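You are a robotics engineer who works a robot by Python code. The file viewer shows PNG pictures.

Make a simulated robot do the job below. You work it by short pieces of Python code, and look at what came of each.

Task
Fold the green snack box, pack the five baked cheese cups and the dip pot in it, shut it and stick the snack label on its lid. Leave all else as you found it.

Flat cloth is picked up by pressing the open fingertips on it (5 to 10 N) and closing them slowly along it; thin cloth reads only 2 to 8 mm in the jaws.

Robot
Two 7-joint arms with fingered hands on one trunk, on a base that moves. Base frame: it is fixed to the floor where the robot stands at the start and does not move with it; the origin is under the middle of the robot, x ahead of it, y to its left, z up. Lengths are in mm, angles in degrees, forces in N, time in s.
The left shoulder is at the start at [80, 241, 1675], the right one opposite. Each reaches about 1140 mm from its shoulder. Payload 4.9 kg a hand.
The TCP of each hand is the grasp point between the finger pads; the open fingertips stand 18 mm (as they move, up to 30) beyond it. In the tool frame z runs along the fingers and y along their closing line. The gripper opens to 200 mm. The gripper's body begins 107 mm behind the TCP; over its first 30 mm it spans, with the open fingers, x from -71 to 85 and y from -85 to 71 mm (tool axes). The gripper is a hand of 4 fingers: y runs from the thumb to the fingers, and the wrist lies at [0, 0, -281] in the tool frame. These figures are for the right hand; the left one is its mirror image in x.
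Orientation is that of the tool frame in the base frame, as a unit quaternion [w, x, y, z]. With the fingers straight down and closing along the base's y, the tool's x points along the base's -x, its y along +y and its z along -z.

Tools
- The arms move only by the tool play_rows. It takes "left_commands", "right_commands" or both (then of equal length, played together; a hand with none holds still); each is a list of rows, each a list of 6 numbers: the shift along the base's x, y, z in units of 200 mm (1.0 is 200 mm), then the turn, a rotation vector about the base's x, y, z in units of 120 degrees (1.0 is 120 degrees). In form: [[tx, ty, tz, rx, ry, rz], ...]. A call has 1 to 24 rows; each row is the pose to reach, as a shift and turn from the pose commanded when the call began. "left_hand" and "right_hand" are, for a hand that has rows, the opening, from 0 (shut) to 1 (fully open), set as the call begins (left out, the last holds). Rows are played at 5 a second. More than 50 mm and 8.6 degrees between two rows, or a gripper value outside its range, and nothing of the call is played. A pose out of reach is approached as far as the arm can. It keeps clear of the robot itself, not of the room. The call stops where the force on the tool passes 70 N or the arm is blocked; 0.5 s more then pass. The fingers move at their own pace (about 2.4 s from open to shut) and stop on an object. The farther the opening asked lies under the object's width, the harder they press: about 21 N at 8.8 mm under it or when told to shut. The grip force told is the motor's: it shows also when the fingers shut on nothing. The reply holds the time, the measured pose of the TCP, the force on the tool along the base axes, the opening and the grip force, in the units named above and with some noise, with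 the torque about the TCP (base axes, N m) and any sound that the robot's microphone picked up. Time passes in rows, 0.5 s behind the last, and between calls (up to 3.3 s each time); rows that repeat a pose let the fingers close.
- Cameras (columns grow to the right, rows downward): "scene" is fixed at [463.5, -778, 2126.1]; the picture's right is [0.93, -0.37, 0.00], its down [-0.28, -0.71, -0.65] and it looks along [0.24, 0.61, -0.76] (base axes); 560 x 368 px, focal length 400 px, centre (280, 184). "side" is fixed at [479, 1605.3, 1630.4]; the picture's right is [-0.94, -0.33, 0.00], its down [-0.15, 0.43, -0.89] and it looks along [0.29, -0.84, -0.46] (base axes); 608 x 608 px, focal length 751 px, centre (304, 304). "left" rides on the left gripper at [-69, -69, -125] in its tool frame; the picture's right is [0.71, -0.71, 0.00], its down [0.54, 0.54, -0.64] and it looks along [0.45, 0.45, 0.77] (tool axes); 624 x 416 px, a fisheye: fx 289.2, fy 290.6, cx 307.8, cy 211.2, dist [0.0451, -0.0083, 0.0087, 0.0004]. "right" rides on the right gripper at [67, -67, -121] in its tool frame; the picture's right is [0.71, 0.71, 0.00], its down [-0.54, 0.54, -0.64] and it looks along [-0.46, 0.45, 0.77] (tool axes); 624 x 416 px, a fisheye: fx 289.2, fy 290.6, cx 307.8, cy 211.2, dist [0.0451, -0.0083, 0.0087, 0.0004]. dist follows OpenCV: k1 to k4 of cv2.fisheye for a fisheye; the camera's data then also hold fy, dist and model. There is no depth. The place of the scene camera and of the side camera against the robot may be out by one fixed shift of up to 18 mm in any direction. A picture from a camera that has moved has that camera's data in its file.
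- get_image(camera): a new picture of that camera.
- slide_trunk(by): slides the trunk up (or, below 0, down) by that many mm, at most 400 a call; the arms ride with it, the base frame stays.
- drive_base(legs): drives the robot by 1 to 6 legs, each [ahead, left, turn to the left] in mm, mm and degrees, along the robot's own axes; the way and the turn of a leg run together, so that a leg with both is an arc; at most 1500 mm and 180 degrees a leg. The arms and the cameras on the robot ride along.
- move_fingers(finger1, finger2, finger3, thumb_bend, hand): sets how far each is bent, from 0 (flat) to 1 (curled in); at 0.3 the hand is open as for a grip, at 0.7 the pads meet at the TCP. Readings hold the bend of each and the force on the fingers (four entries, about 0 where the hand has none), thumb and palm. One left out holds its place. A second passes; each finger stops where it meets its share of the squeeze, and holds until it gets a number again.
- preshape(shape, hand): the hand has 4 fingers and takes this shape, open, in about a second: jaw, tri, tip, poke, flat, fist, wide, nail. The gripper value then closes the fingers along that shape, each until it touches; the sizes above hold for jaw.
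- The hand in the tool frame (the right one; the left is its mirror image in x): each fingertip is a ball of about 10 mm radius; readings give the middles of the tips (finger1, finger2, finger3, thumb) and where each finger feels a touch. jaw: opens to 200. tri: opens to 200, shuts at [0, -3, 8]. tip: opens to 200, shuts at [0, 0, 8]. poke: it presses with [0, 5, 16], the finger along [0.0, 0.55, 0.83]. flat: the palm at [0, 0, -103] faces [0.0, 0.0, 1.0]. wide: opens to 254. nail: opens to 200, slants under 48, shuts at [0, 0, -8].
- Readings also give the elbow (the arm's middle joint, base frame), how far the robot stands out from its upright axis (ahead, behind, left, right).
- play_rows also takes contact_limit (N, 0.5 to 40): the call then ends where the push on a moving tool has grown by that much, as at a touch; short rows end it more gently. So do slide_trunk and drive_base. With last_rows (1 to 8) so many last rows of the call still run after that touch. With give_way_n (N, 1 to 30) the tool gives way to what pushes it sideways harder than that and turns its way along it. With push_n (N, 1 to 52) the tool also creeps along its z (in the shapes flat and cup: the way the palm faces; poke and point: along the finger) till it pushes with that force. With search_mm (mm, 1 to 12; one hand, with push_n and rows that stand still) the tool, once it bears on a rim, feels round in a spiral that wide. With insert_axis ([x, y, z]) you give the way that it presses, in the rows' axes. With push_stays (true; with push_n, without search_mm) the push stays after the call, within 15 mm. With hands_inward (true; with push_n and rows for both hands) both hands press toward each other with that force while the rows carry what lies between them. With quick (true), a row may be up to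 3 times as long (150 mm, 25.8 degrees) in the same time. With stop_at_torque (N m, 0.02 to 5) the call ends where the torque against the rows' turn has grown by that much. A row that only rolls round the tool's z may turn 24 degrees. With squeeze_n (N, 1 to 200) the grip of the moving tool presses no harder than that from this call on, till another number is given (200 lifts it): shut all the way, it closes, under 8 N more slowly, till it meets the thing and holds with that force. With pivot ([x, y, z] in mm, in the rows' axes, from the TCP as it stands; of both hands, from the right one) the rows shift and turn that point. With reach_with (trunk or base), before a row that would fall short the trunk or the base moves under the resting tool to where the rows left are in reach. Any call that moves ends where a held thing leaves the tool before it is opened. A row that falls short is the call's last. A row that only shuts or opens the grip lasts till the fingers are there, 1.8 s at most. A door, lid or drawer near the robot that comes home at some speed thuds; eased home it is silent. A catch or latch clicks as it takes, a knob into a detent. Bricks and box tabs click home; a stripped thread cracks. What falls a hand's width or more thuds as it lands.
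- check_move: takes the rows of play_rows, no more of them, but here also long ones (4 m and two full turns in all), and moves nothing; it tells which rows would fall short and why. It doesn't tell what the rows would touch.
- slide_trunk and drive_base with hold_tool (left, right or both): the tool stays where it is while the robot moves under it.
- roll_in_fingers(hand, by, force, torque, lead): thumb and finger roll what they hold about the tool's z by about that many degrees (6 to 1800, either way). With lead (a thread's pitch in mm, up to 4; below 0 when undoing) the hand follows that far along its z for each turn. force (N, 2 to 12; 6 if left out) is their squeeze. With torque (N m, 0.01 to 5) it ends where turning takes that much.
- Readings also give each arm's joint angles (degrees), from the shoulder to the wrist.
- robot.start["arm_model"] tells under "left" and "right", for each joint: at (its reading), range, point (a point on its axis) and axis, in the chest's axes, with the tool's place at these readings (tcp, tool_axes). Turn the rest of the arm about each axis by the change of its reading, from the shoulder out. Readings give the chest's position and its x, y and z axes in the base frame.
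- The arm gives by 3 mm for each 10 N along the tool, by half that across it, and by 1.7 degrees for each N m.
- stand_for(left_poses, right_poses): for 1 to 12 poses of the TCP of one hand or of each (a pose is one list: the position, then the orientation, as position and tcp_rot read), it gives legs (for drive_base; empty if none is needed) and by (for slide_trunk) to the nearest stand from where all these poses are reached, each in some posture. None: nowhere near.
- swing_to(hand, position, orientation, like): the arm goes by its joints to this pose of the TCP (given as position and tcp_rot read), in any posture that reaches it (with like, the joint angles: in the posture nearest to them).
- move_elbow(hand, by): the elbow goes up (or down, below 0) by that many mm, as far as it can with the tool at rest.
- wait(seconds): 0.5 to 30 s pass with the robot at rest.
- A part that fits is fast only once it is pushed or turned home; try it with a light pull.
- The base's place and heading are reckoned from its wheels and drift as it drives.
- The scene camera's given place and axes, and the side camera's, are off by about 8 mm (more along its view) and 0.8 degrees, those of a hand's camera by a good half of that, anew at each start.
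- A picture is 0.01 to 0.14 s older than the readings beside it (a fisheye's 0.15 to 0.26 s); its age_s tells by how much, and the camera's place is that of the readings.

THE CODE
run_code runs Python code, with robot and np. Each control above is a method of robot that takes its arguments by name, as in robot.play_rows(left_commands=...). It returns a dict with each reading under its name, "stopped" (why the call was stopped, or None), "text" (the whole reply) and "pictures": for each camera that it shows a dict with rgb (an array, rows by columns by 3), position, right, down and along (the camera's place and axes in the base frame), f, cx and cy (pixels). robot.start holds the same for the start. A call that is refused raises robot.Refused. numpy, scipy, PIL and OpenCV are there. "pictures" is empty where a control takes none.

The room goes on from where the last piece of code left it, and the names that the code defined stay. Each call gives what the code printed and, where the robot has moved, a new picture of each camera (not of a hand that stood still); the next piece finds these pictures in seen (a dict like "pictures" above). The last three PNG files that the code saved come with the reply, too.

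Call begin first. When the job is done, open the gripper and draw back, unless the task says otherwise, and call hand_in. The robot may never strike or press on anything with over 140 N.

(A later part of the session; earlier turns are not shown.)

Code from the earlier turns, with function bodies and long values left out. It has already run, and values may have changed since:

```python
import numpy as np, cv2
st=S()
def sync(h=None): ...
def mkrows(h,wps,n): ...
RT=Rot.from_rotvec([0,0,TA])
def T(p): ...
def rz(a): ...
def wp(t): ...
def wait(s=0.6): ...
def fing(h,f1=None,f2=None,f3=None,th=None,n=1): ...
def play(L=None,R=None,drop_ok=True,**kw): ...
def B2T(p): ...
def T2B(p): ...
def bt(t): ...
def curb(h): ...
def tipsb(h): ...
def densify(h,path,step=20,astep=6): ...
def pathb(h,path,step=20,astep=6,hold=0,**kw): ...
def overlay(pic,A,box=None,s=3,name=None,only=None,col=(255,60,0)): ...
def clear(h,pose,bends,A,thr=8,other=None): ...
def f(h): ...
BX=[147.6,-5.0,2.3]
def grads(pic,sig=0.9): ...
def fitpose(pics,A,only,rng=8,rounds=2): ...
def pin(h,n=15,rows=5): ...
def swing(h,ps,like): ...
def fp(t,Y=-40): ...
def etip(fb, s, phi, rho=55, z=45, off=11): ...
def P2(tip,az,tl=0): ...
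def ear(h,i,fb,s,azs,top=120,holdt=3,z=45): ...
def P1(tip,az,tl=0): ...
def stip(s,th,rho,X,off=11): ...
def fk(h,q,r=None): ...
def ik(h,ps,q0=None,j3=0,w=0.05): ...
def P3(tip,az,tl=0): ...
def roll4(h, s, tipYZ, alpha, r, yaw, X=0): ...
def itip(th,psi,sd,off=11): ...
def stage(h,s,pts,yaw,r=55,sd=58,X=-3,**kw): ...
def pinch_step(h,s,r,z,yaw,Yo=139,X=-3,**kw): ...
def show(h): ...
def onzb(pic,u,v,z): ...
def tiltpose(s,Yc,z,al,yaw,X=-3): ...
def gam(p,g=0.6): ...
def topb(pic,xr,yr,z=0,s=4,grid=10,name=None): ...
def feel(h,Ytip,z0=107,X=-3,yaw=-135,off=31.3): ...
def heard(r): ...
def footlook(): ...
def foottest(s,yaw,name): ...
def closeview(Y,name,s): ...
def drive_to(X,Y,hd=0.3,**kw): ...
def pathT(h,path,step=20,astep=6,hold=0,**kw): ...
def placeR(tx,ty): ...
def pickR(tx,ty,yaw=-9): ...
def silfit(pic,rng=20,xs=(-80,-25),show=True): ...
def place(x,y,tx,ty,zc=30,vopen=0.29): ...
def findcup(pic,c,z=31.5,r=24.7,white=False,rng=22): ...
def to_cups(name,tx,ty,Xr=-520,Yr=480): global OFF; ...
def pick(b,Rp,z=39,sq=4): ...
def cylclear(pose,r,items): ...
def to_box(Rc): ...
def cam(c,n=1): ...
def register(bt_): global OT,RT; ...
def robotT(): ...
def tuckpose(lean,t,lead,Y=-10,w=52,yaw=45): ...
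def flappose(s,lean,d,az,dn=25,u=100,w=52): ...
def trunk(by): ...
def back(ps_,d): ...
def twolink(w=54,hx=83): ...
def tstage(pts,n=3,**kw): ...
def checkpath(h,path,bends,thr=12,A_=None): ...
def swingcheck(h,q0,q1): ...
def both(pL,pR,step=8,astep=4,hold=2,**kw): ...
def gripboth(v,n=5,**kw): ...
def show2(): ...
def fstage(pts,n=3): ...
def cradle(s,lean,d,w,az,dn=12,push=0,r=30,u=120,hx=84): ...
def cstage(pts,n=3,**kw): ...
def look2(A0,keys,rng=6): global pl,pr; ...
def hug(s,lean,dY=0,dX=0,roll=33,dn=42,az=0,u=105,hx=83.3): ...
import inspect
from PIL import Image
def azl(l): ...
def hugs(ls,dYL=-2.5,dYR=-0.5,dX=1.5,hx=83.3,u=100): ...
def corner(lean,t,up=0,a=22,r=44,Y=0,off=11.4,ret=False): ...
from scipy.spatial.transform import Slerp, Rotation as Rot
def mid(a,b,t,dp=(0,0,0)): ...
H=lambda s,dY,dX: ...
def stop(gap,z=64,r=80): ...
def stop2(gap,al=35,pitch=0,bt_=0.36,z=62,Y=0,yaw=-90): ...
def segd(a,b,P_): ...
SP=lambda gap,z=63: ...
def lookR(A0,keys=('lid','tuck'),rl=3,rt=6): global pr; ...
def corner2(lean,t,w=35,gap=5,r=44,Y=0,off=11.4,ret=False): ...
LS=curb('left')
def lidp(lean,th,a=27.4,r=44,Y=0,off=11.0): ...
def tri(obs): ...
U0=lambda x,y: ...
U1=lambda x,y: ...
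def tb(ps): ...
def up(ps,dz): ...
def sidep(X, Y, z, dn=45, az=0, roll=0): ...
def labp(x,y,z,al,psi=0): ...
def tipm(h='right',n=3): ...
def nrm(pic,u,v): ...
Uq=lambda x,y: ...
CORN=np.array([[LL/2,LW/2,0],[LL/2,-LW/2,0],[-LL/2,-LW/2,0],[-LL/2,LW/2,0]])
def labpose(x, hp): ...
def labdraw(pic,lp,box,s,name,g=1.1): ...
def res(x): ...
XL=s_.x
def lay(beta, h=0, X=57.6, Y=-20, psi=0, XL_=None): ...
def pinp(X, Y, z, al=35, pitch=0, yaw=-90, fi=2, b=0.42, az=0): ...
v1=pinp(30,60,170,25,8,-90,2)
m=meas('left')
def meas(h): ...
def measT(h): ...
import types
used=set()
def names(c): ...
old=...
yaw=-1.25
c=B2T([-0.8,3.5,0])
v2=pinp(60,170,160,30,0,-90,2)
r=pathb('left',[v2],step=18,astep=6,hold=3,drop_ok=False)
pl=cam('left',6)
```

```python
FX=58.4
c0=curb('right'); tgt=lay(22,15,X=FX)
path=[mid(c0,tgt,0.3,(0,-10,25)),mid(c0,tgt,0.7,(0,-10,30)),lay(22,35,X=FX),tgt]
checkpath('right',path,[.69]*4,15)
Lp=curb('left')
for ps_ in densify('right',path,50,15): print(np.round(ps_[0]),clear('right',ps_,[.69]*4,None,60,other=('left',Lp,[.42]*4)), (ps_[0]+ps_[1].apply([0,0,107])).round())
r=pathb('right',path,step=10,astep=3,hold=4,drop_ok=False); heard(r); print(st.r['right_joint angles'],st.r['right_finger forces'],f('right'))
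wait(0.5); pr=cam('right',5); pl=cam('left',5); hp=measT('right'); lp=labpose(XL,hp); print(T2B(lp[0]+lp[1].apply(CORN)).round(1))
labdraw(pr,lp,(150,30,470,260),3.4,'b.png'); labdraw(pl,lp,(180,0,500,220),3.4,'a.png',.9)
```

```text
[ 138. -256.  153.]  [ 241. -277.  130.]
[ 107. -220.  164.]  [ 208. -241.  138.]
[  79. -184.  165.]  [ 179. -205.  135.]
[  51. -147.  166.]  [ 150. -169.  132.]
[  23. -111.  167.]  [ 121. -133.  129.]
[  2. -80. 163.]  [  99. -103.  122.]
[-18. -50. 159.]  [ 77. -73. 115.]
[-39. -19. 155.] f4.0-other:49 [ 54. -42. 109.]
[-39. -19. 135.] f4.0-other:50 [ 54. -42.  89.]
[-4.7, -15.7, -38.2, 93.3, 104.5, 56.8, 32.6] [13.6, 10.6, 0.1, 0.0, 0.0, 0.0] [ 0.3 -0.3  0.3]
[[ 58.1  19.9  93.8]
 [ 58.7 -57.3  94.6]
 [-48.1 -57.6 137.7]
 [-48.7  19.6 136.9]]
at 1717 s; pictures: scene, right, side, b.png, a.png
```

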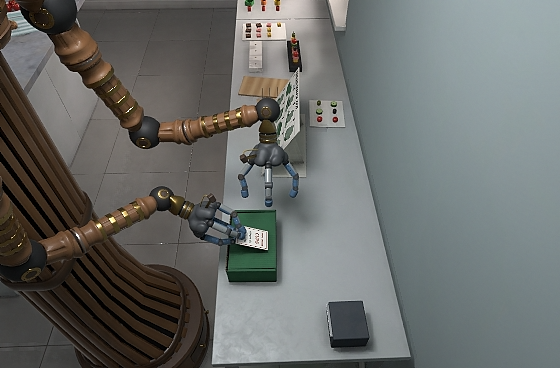

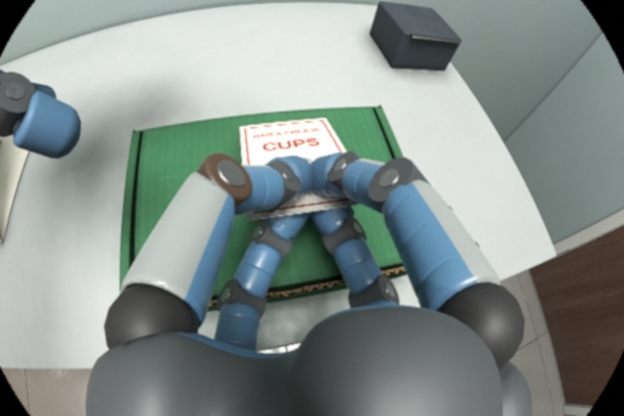

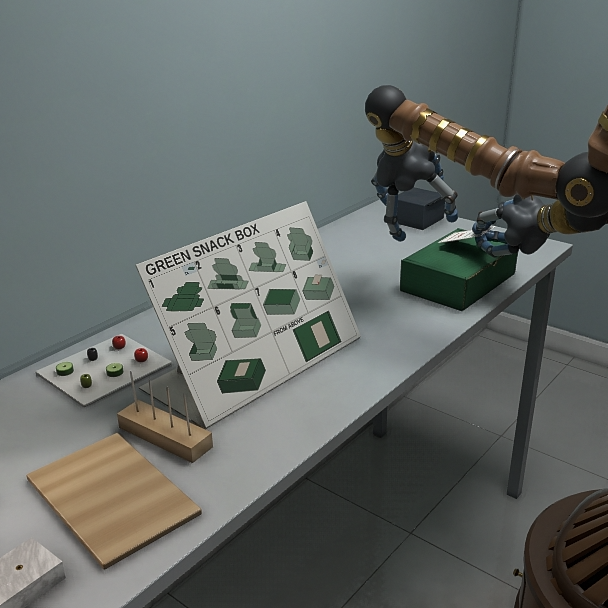

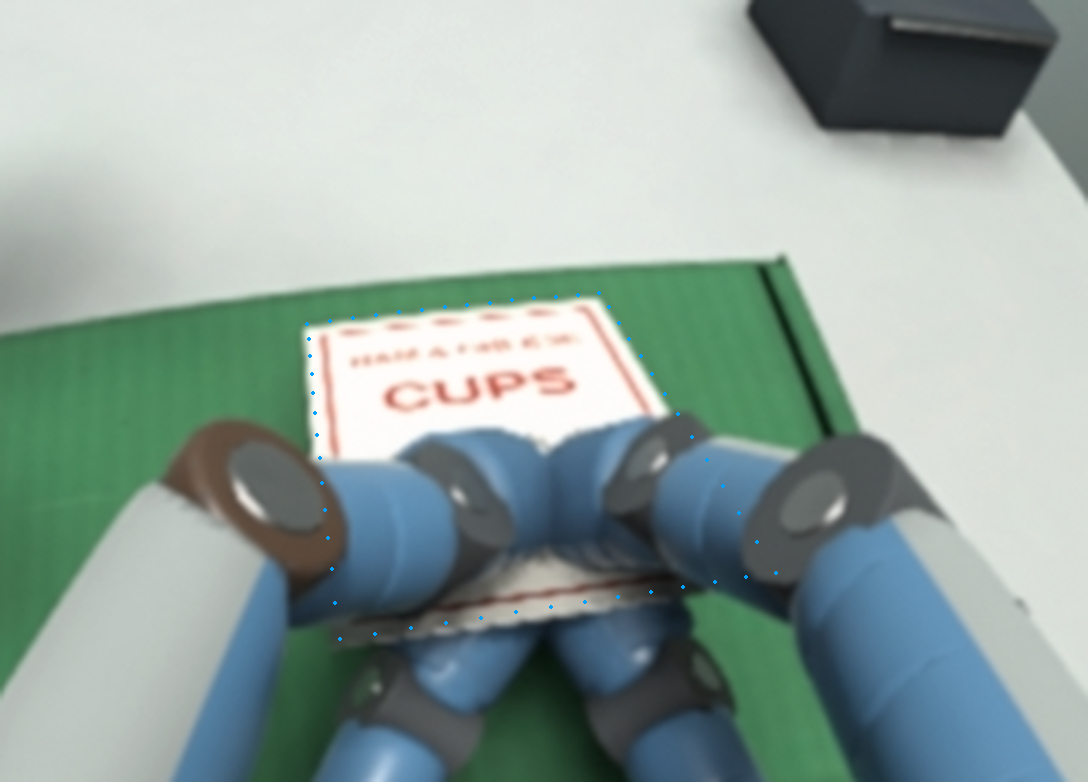

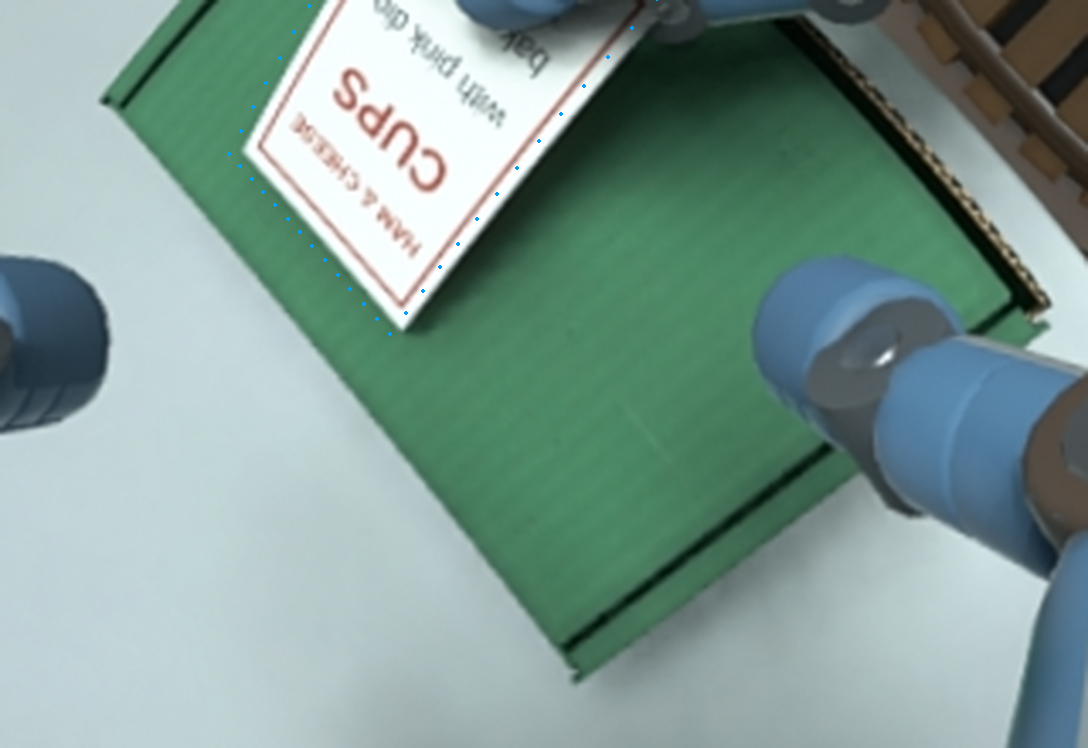

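```python
r=pathb('right',[lay(22,4,X=FX+1.5,Y=-20.5)],step=3,astep=3,hold=4,drop_ok=False); heard(r); print(st.r['right_finger forces'],f('right'))
wait(0.5); pr=cam('right',5); pl=cam('left',5); hp=measT('right'); lp=labpose(XL,hp); print(T2B(lp[0]+lp[1].apply(CORN)).round(1))
topb(gam(pl,.9),(-20,100),(-140,140),z=79.5,s=4,grid=20,name='a.png'); topb(gam(pr,1.0),(-20,100),(-140,140),z=79.5,s=4,grid=20,name='b.png')
a_=Image.open('a.png'); b_=Image.open('b.png'); im=Image.new('RGB',(a_.width*2,a_.height)); im.paste(a_,(0,0)); im.paste(b_,(a_.width,0)); im.save('a.png'); import os; os.remove('b.png')
A_=[tri([(pr,*u1),(pl,*u2)]) for u1,u2 in ()]
labdraw(pr,lp,(200,90,380,170),6,'b.png'); labdraw(pl,lp,(220,10,340,120),7,'c.png',.9)
```

```text
[13.7, 10.8, 0.0, 0.1, 0.0, 0.0] [-0.1  0.   0.1]
[[ 58.9  20.1  83.7]
 [ 59.5 -57.1  84.5]
 [-47.4 -57.4 127.6]
 [-47.9  19.8 126.8]]
at 1719 s; pictures: scene, right, side, a.png, b.png, c.png
```

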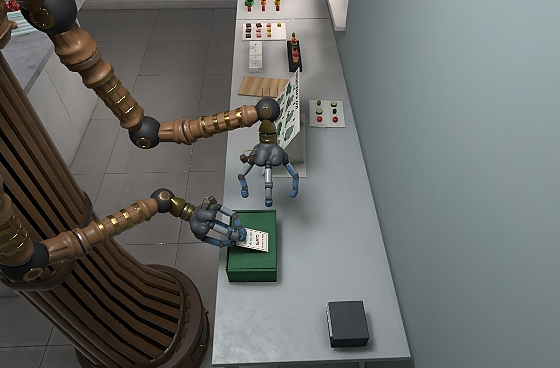

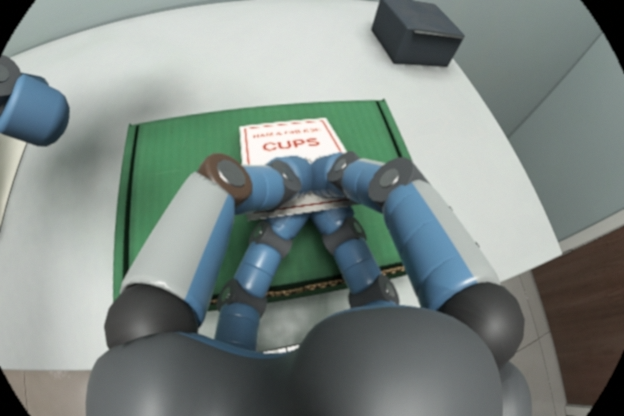

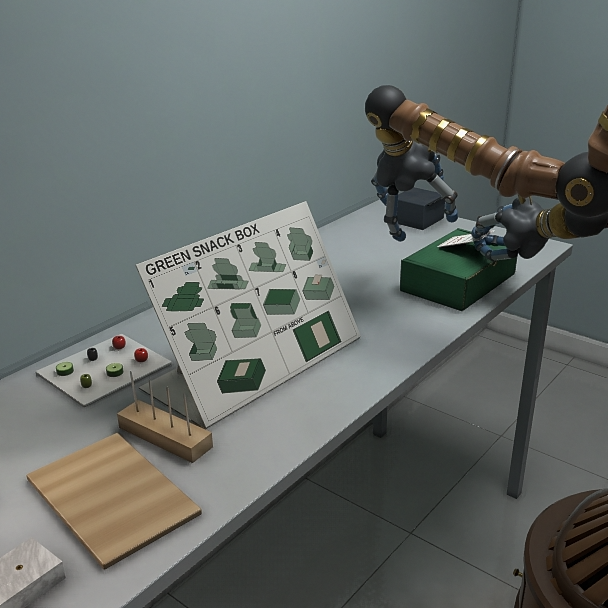

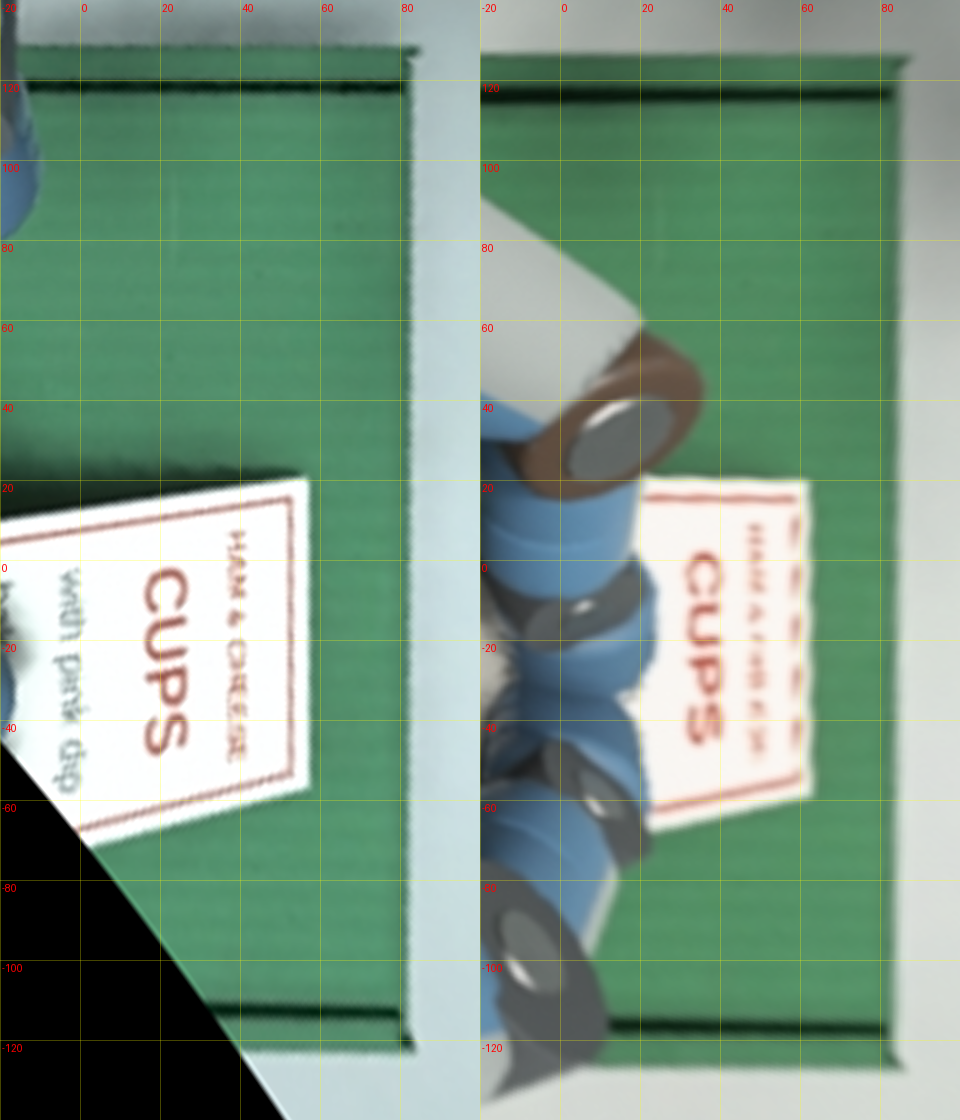

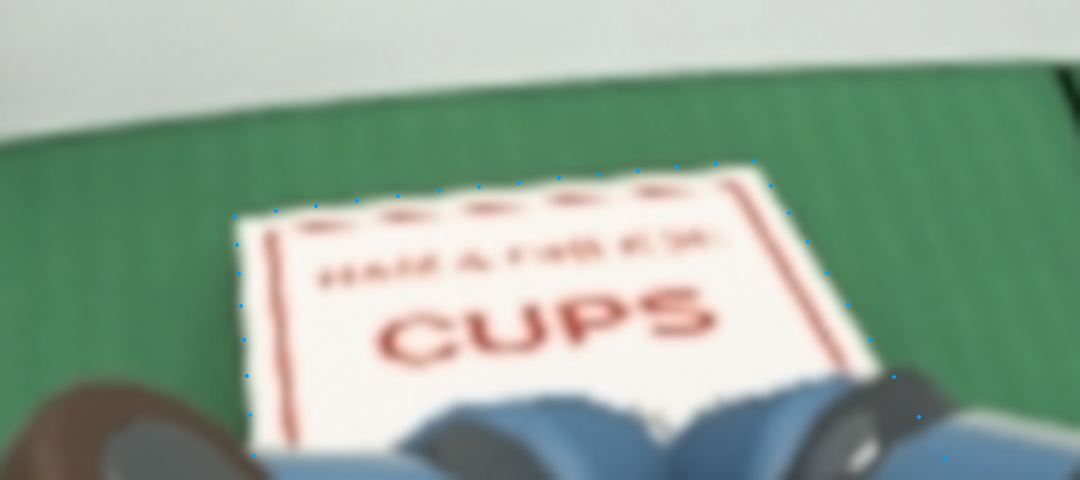

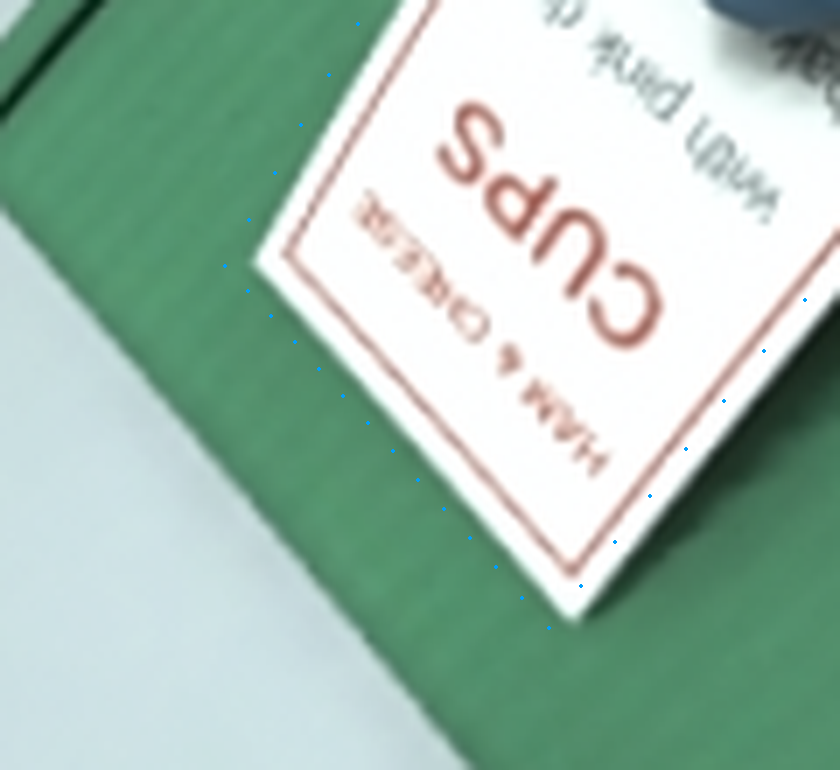

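```python
LY=lambda beta,h,dX=0: lay(beta,h,X=FX+1.5+dX,Y=-20.5,psi=-0.8)
fing('left',f1=0.62,f2=0.62,f3=0.42,th=0.62); 
PP=lambda z,X=54,Y=-20: pinp(X,Y,z,35,-8,-90,2)
path=[PP(135,60,60),PP(108)]
checkpath('left',path,[.62,.62,.42,.62],15); Rp=LY(22,0)
for ps_ in densify('left',path+[PP(91)],40,15): print(np.round(ps_[0]),clear('left',ps_,[.62,.62,.42,.62],None,40,other=('right',Rp,[.69]*4)))
r=pathb('left',path,step=12,astep=4,hold=3,drop_ok=False); heard(r); print(st.r['left_joint angles'],st.r['right_finger forces'],np.round(tipsb('left')[2],1))
LS=curb('left')
for h_ in (2,0,-2):
    r=both([LS],[LY(22,h_)],step=1.5,hold=2,drop_ok=False); heard(r); print(h_,f('right'),st.r['right_finger forces'],st.r['right_moment'])
wait(0.5); pr=cam('right',5); pl=cam('left',5); hp=measT('right'); lp=labpose(XL,hp); print(T2B(lp[0]+lp[1].apply(CORN)).round(1))
def two():
    topb(gam(pl,.9),(-100,100),(-140,140),z=79.5,s=3,grid=20,name='a.png'); a_=Image.open('a.png').copy(); topb(gam(pr,1.0),(-100,100),(-140,140),z=79.5,s=3,grid=20,name='a.png'); b_=Image.open('a.png').copy()
    im=Image.new('RGB',(a_.width*2,a_.height)); im.paste(a_,(0,0)); im.paste(b_,(a_.width,0)); im.save('a.png')
two(); labdraw(pr,lp,(200,90,380,170),6,'b.png')
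```

```text
[ 62.  69. 200.] 
[ 65.  34. 194.] 
[ 67.  -1. 187.] 
[ 65. -28. 178.] 
[ 63. -54. 169.] f4.1-other:34
[ 61. -81. 160.] f4.1-other:36
[ 61. -81. 143.] f4.1-other:27
Traceback (most recent call last):
  File "code217", line 7, in <module>
    r=pathb('left',path,step=12,astep=4,hold=3,drop_ok=False); heard(r); print(st.r['left_joint angles'],st.r['right_finger forces'],np.round(tipsb('left')[2],1))
                                                                                                                                              ~~~~~^^^^^^^^
  File "code21", line 22, in tipsb
    def tipsb(h): return T2B(tips(h))
                             ~~~~^^^
  File "code8", line 18, in tips
    r=r or st.r; p,R=meas(h,r); return T(p+R.apply(np.array(r[h+'_fingertips'])))
                     ~~~~^^^^^
TypeError: meas() takes 1 positional argument but 2 were given
at 1725 s; pictures: scene, left, side
```

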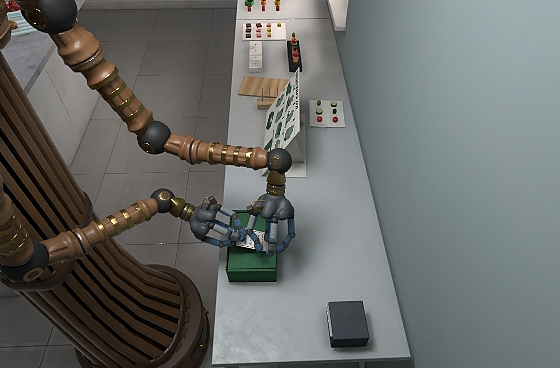

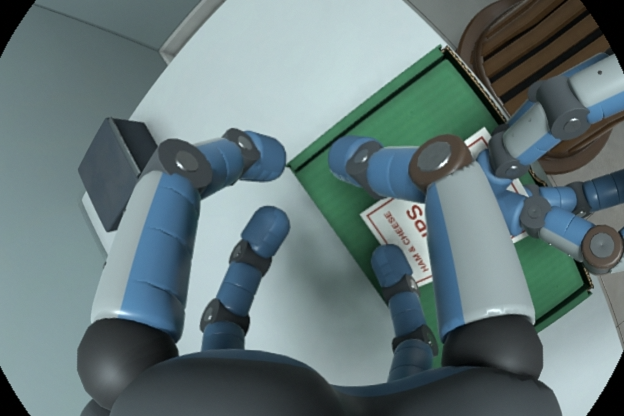

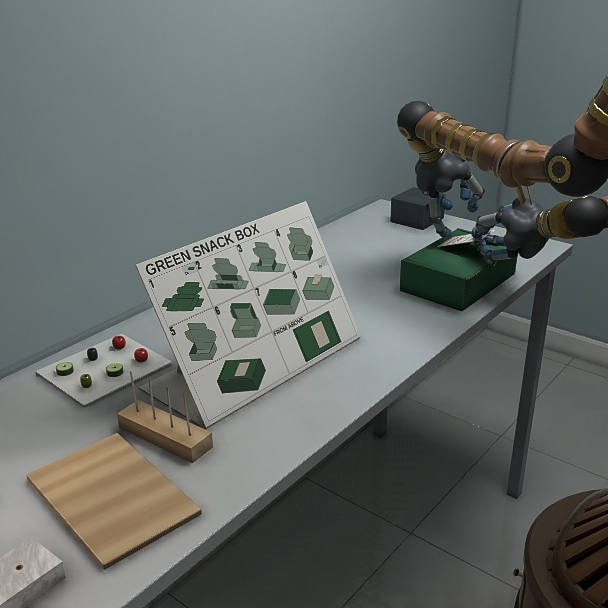

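```python
def meas(h,r=None):
    r=r or st.r; q=r[h+'_tcp_rot']; return np.array(r[h+'_position'],float),Rot.from_quat([q[1],q[2],q[3],q[0]])
print(st.r['left_joint angles'],st.r['right_finger forces'],np.round(tipsb('left')[2],1))
LS=curb('left')
for h_ in (2,0,-2):
    r=both([LS],[LY(22,h_)],step=1.5,hold=2,drop_ok=False); heard(r); print(h_,f('right'),st.r['right_finger forces'],st.r['right_moment'])
wait(0.5); pr=cam('right',5); pl=cam('left',5); hp=measT('right'); lp=labpose(XL,hp); print(T2B(lp[0]+lp[1].apply(CORN)).round(1))
def two():
    topb(gam(pl,.9),(-100,100),(-140,140),z=79.5,s=3,grid=20,name='a.png'); a_=Image.open('a.png').copy(); topb(gam(pr,1.0),(-100,100),(-140,140),z=79.5,s=3,grid=20,name='a.png'); b_=Image.open('a.png').copy()
    im=Image.new('RGB',(a_.width*2,a_.height)); im.paste(a_,(0,0)); im.paste(b_,(a_.width,0)); im.save('a.png')
two(); labdraw(pr,lp,(200,90,380,170),6,'b.png')
```

```text
[-9.7, 18.2, -6.1, 77.7, 37.8, -91.9, 20.7] [13.7, 10.8, 0.0, 0.1, 0.0, 0.1] [ 54.6 -19.9 109.2]
2 [-0.2  0.2  0.2] [13.7, 10.8, 0.0, 0.0, 0.0, 0.0] [0.01, 0.01, 0.01]
0 [-0.2  0.1  0.5] [13.7, 10.8, 0.0, 0.1, 0.0, 0.0] [0.0, 0.01, 0.02]
-2 [-0.2 -0.3  0. ] [13.5, 10.8, 0.1, 0.0, 0.0, 0.1] [-0.01, -0.03, -0.02]
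[[ 59.9  19.6  78.4]
 [ 59.  -57.6  78.6]
 [-47.7 -56.2 122. ]
 [-46.8  20.9 121.8]]
at 1728 s; pictures: scene, right, side, a.png, b.png
```

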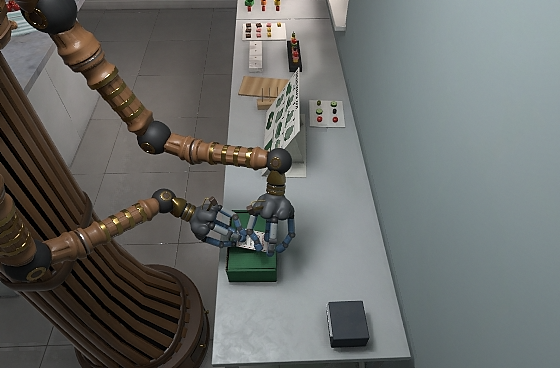

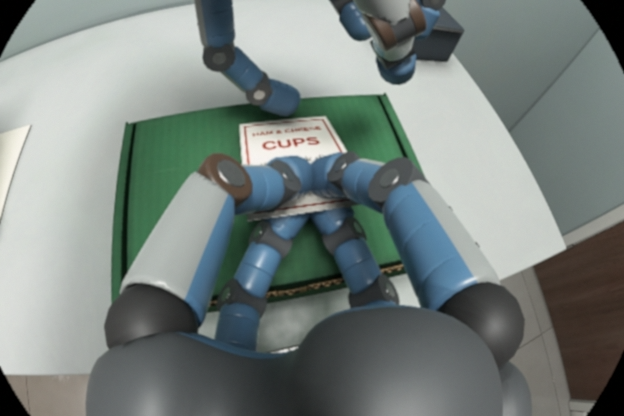

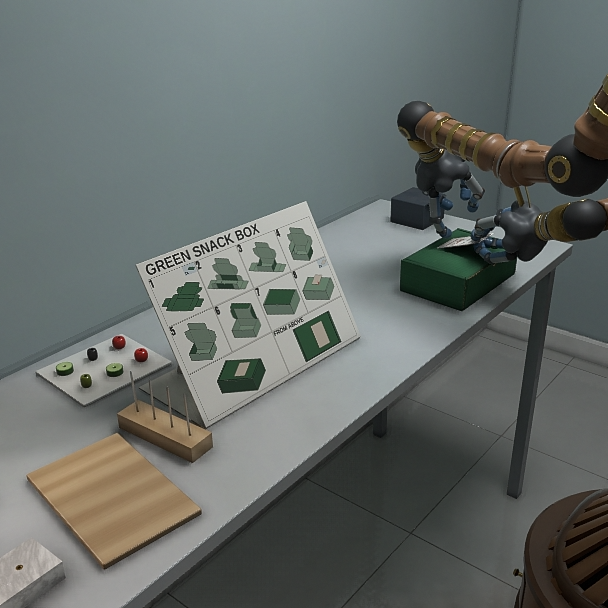

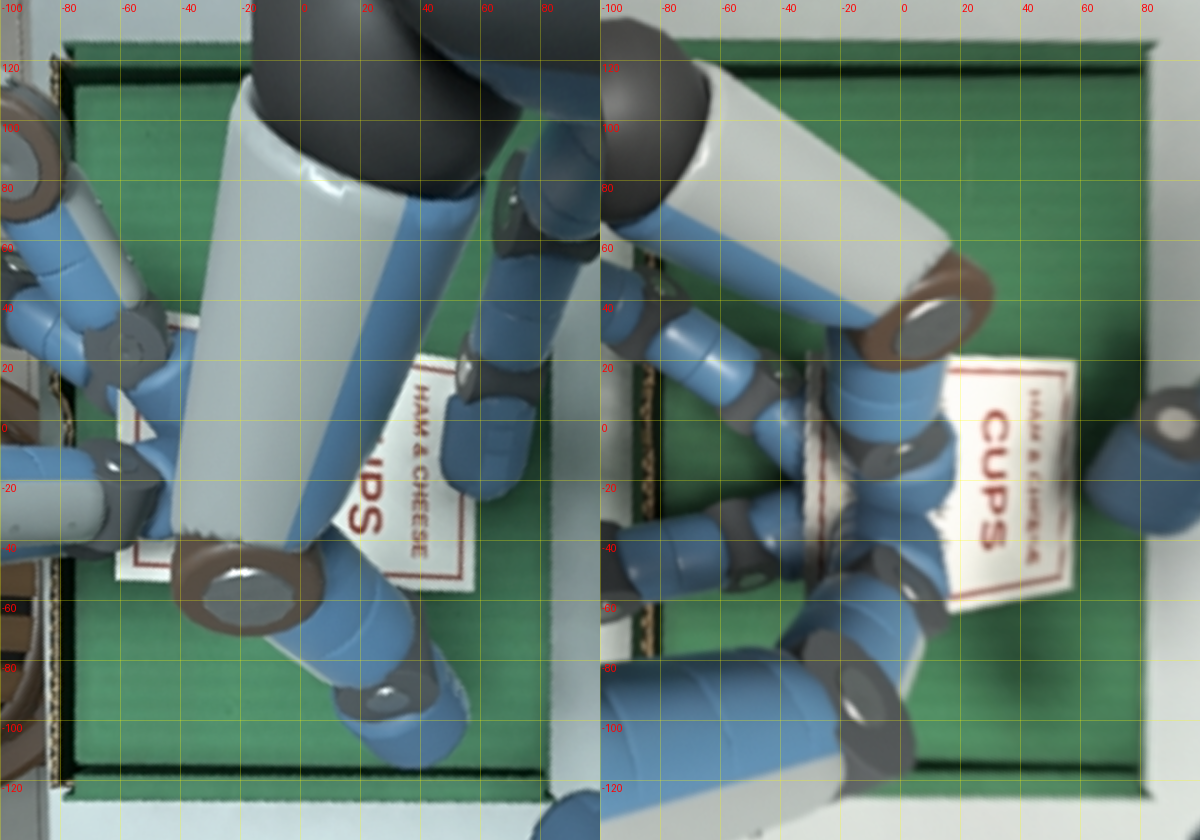

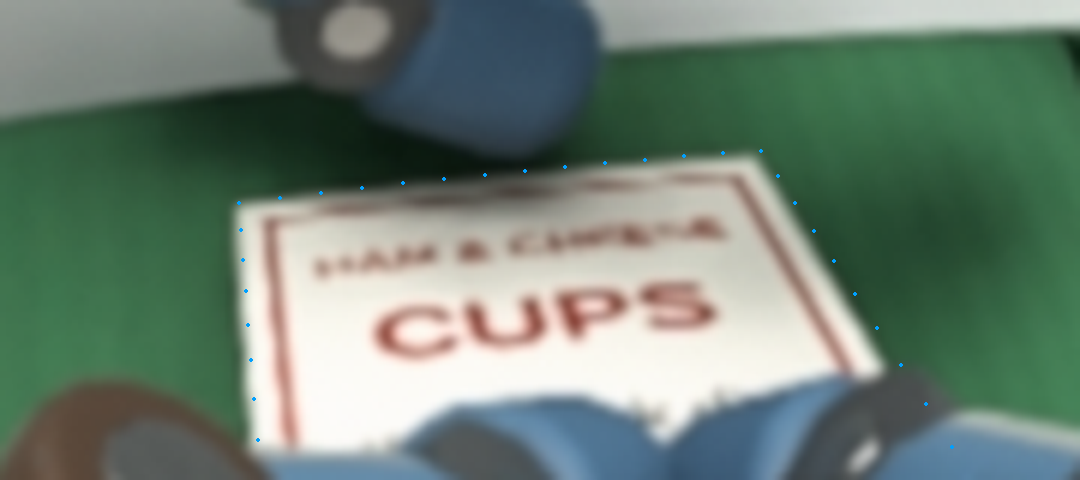

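```python
LY=lambda beta,h,dX=0: lay(beta,h,X=FX+1.5+dX,Y=-22.3,psi=-0.6)
r=both([LS,LS,LS],[LY(22,0.5),LY(22,-2),LY(22,-4.5,-0.8)],step=1.5,hold=2,drop_ok=False); heard(r); print(f('right'),st.r['right_finger forces'],st.r['right_moment'])
RS=curb('right')
for z in (98,95,93.5,92,90.5,89):
    r=both([PP(z,52)],[RS],step=2 if z<98 else 3,hold=2,drop_ok=False); heard(r); print(z,np.round(tipsb('left')[2],1),f('left'),st.r['left_finger forces'],f('right'))
    if st.r['left_finger forces'][2]>0.8: break
wait(0.5); pr=cam('right',5); pl=cam('left',5); two()
pd=cam('side',3); overlay(gam(pd,.8),None,(390,180,540,320),7,'b.png')
```

```text
[0.3 0.  0.4] [13.5, 10.8, 0.0, 0.0, 0.0, 0.0] [0.0, -0.02, -0.02]
98 [ 52.9 -19.9  98.7] [ 0.2 -0.4 -0. ] [0.0, 0.1, 0.0, 0.1, 0.0, 0.0] [-0.1 -0.1  0.2]
95 [ 52.2 -22.5  94.9] [-0.2 -0.  -0.1] [0.1, 0.0, 0.0, 0.1, 0.1, 0.0] [ 0.2 -0.2  0. ]
93.5 [ 52.8 -21.8  94.9] [ 0.1 -0.1  0.8] [0.0, 0.1, 0.8, 0.0, 0.0, 0.0] [-0.4 -0.   0.2]
92 [ 52.6 -21.7  94.1] [ 1.8 -0.5  3.1] [0.1, 0.0, 3.7, 0.0, 0.1, 0.1] [-0.4  0.3 -0.1]
at 1735 s; pictures: scene, left, side, a.png, b.png
```

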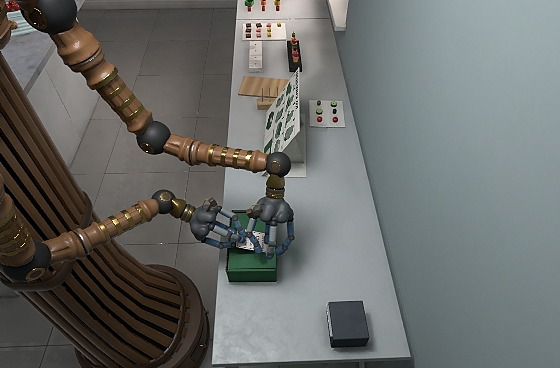

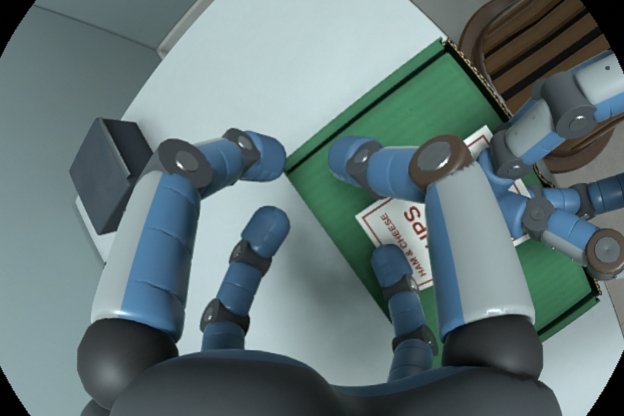

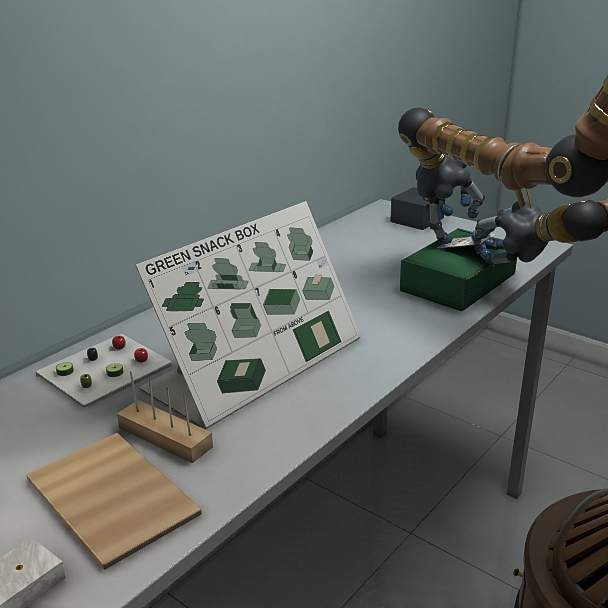

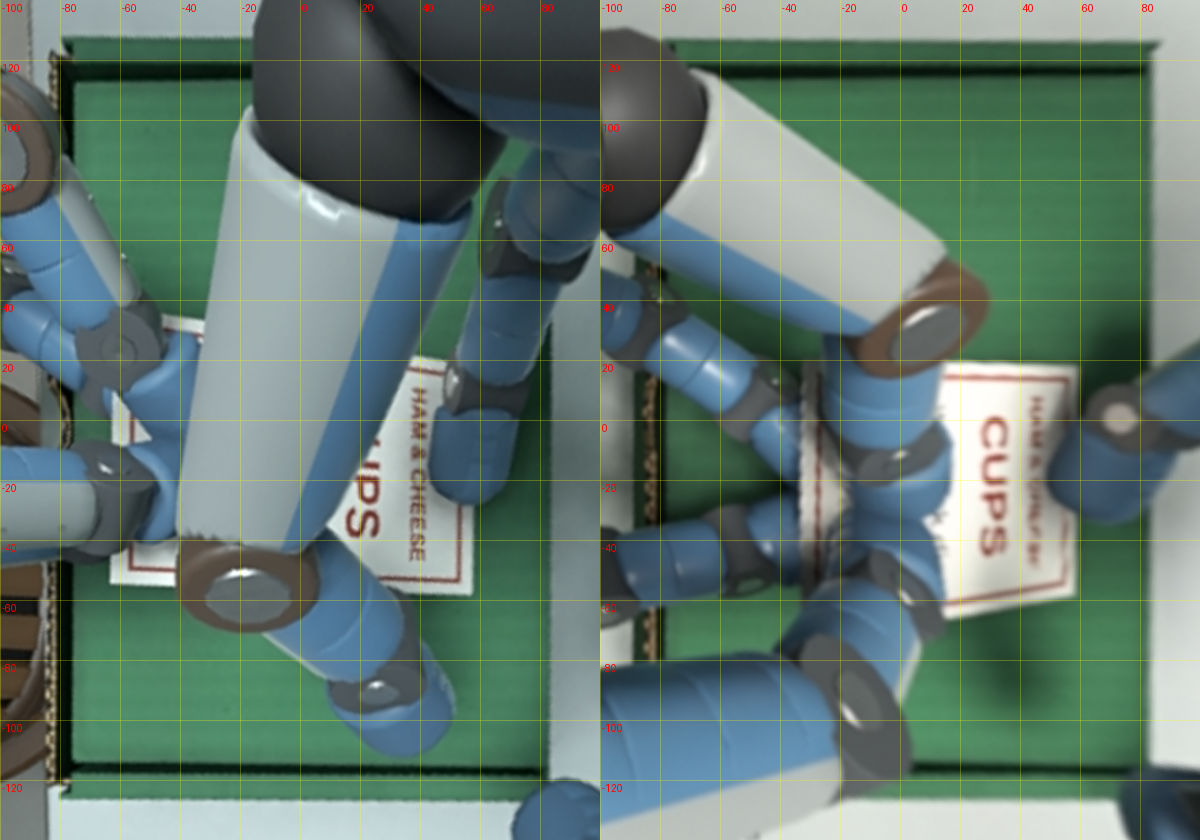

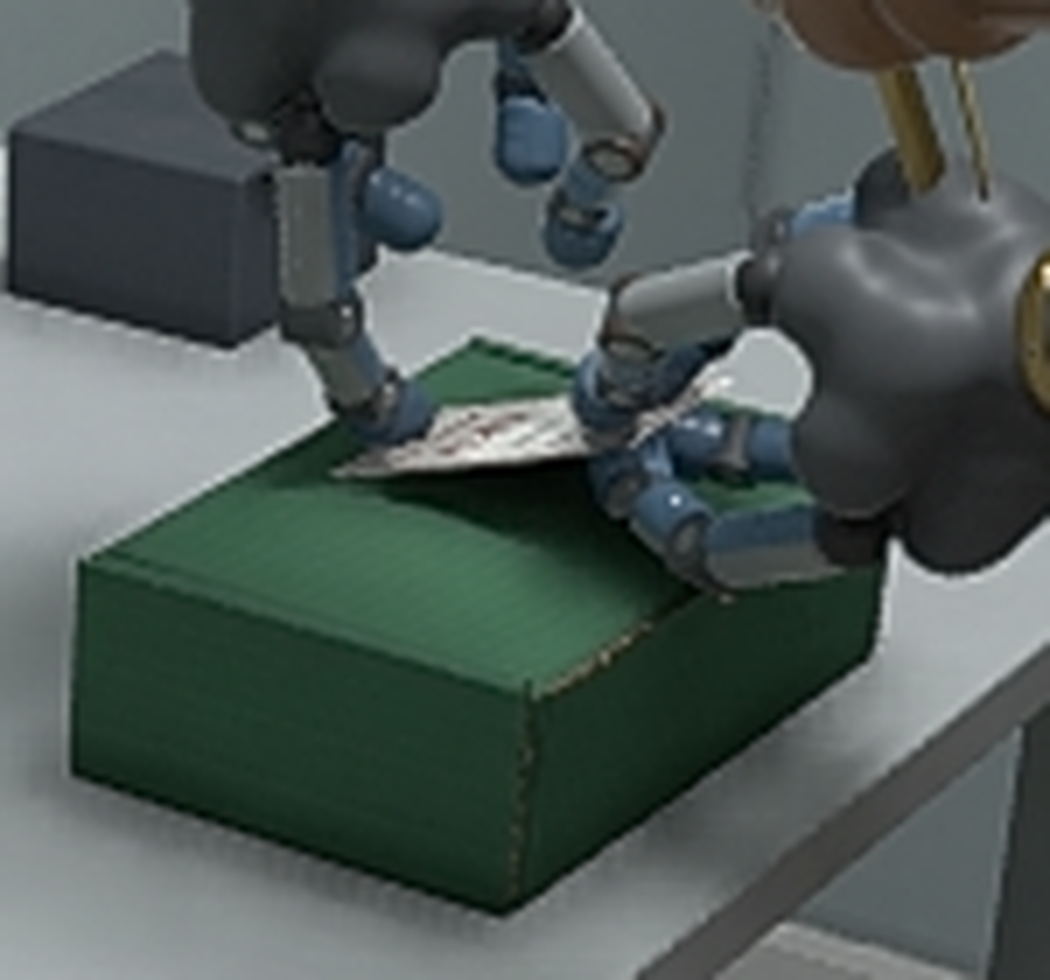

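```python
r=fing('right',f1=0.60,th=0.60); heard(r); print(st.r['right_bend'],st.r['right_finger forces'],f('right'),st.r['left_finger forces'],f('left'),np.round(tipsb('right'),1).tolist())
wait(0.5); print(st.r['right_bend'],st.r['right_finger forces'],f('right'),st.r['left_finger forces'])
pr=cam('right',5); pl=cam('left',5); two()
pd=cam('side',3); overlay(gam(pd,.8),None,(390,180,540,320),7,'b.png')
```

```text
[0.65, 0.69, 0.7, 0.6] [0.0, 0.1, 0.0, 0.0, 0.1, 0.1] [-0.7  0.1 -0.1] [0.0, 0.0, 4.5, 0.0, 0.0, 0.0] [ 1.5 -1.2  4.4] [[-29.7, -36.0, 129.6], [-37.9, -27.4, 104.0], [-36.2, -10.0, 103.6], [-15.2, 3.4, 132.8]]
[0.62, 0.69, 0.7, 0.6] [0.0, 0.0, 0.1, 0.1, 0.0, 0.0] [ 0.   0.2 -0.7] [0.1, 0.1, 4.2, 0.1, 0.0, 0.0]
at 1737 s; pictures: scene, right, side, a.png, b.png
```

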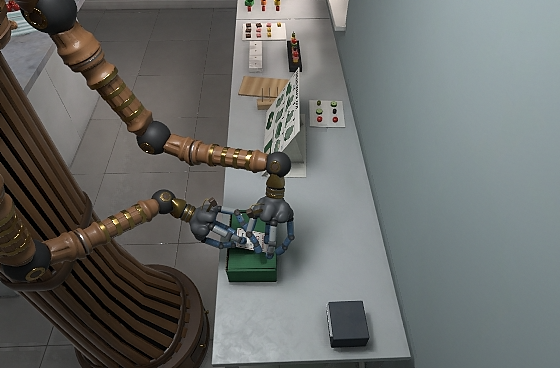

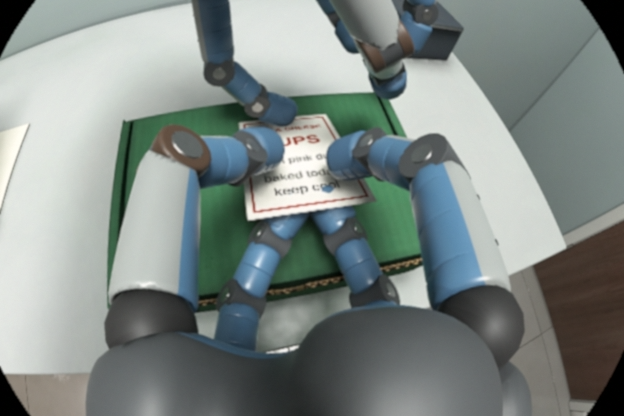

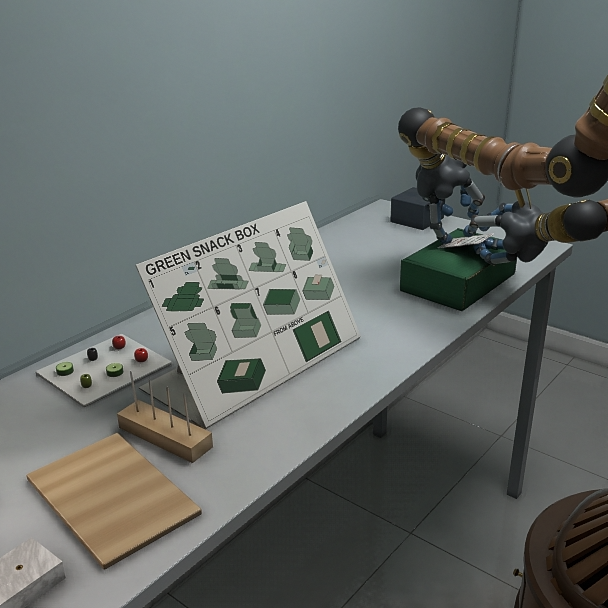

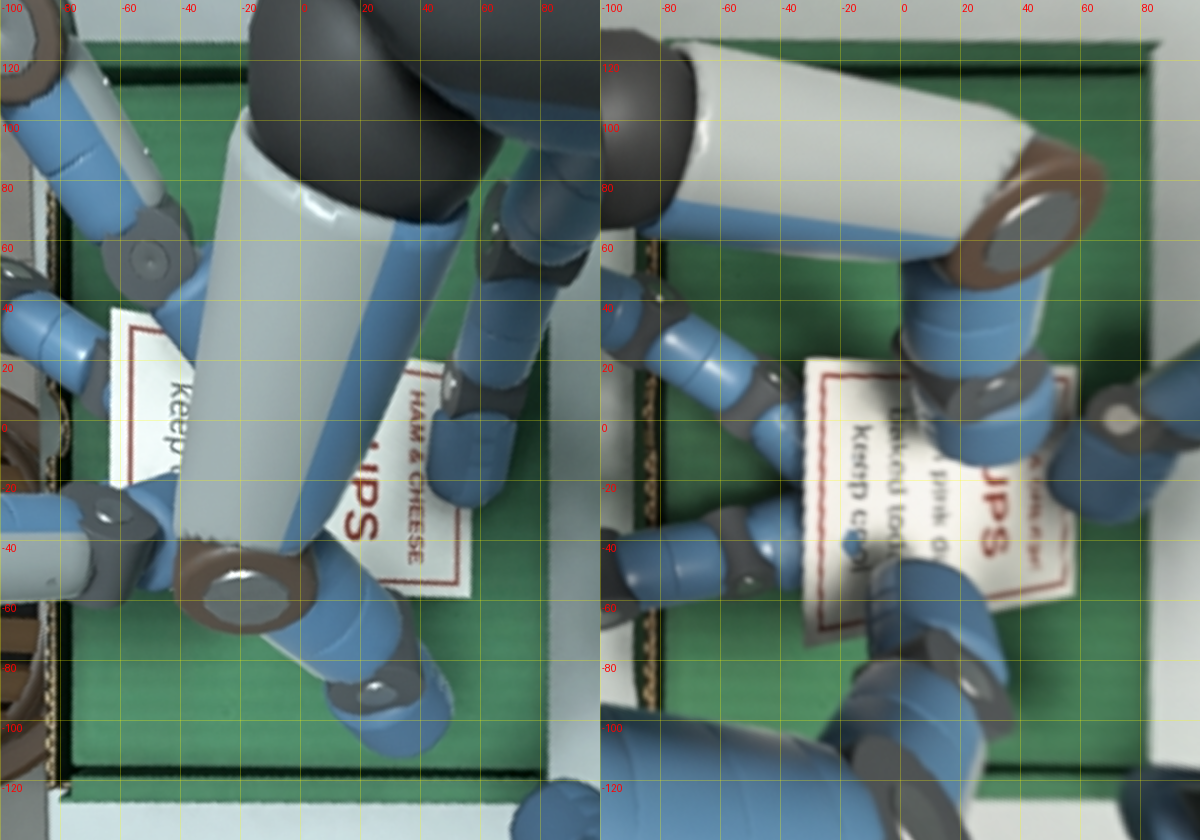

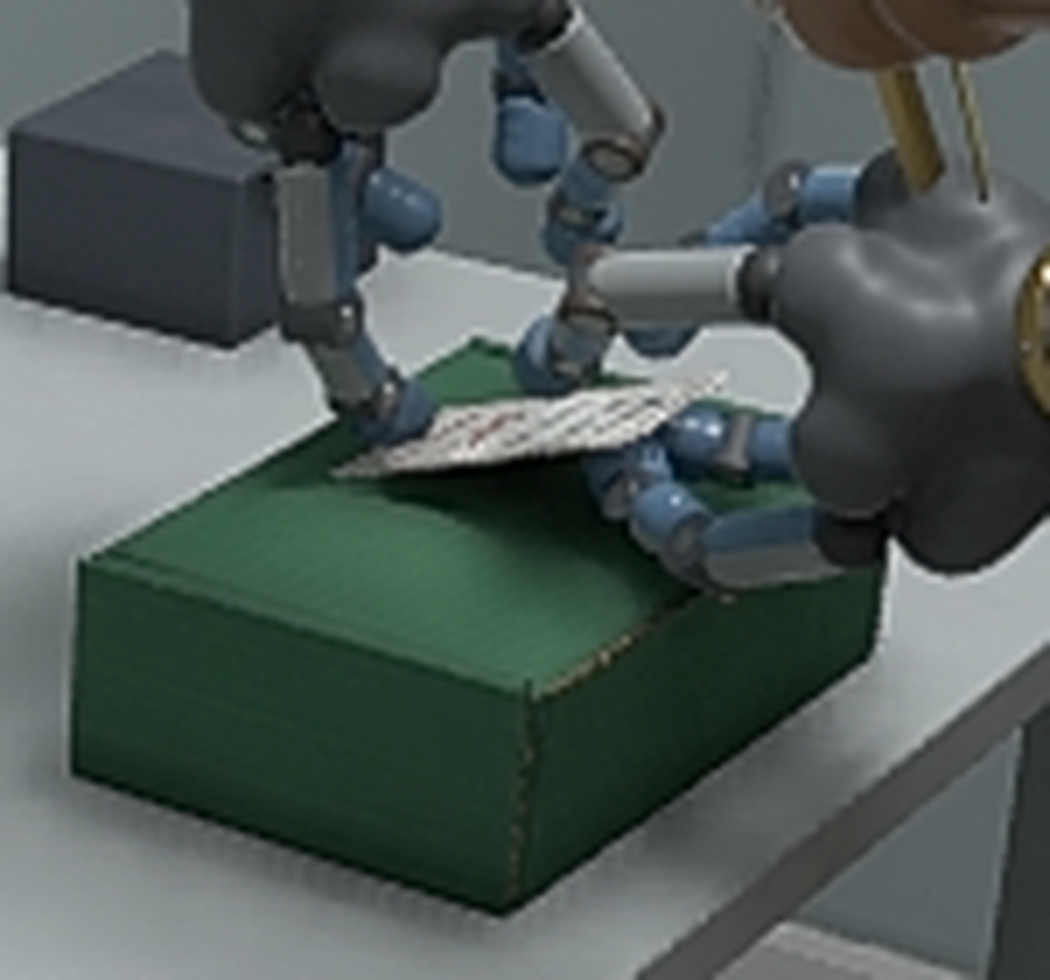

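```python
LS=curb('left'); p,R=curb('right')
for dx in (6,14,22,32):
    r=both([LS],[(p+[-dx,0,dx*0.03],R)],step=1.5,hold=1); heard(r); print(dx,st.r['right_finger forces'],f('right'),st.r['left_finger forces'][2],f('left'))
    if r['stopped'] or np.abs(f('right')).max()>3: break
wait(0.5); pr=cam('right',5); pl=cam('left',5); two()
pd=cam('side',3); overlay(gam(pd,.8),None,(390,180,540,320),7,'b.png')
```

```text
6 [0.0, 0.0, 0.0, 0.0, 0.0, 0.0] [ 0.7  0.  -0.1] 1.7 [ 0.6 -0.5  1.5]
14 [0.0, 0.0, 0.0, 0.1, 0.0, 0.0] [-0.   0.1  0. ] 1.1 [0.4 1.1 0.7]
22 [0.0, 0.0, 0.1, 0.0, 0.0, 0.0] [ 0.   0.  -0.2] 0.1 [ 1.6 -0.  -0.1]
32 [0.0, 0.0, 0.0, 0.0, 0.0, 0.0] [ 0.4  0.2 -0.2] 0.0 [ 0.3 -0.6  0.2]
at 1744 s; pictures: scene, right, side, a.png, b.png
```

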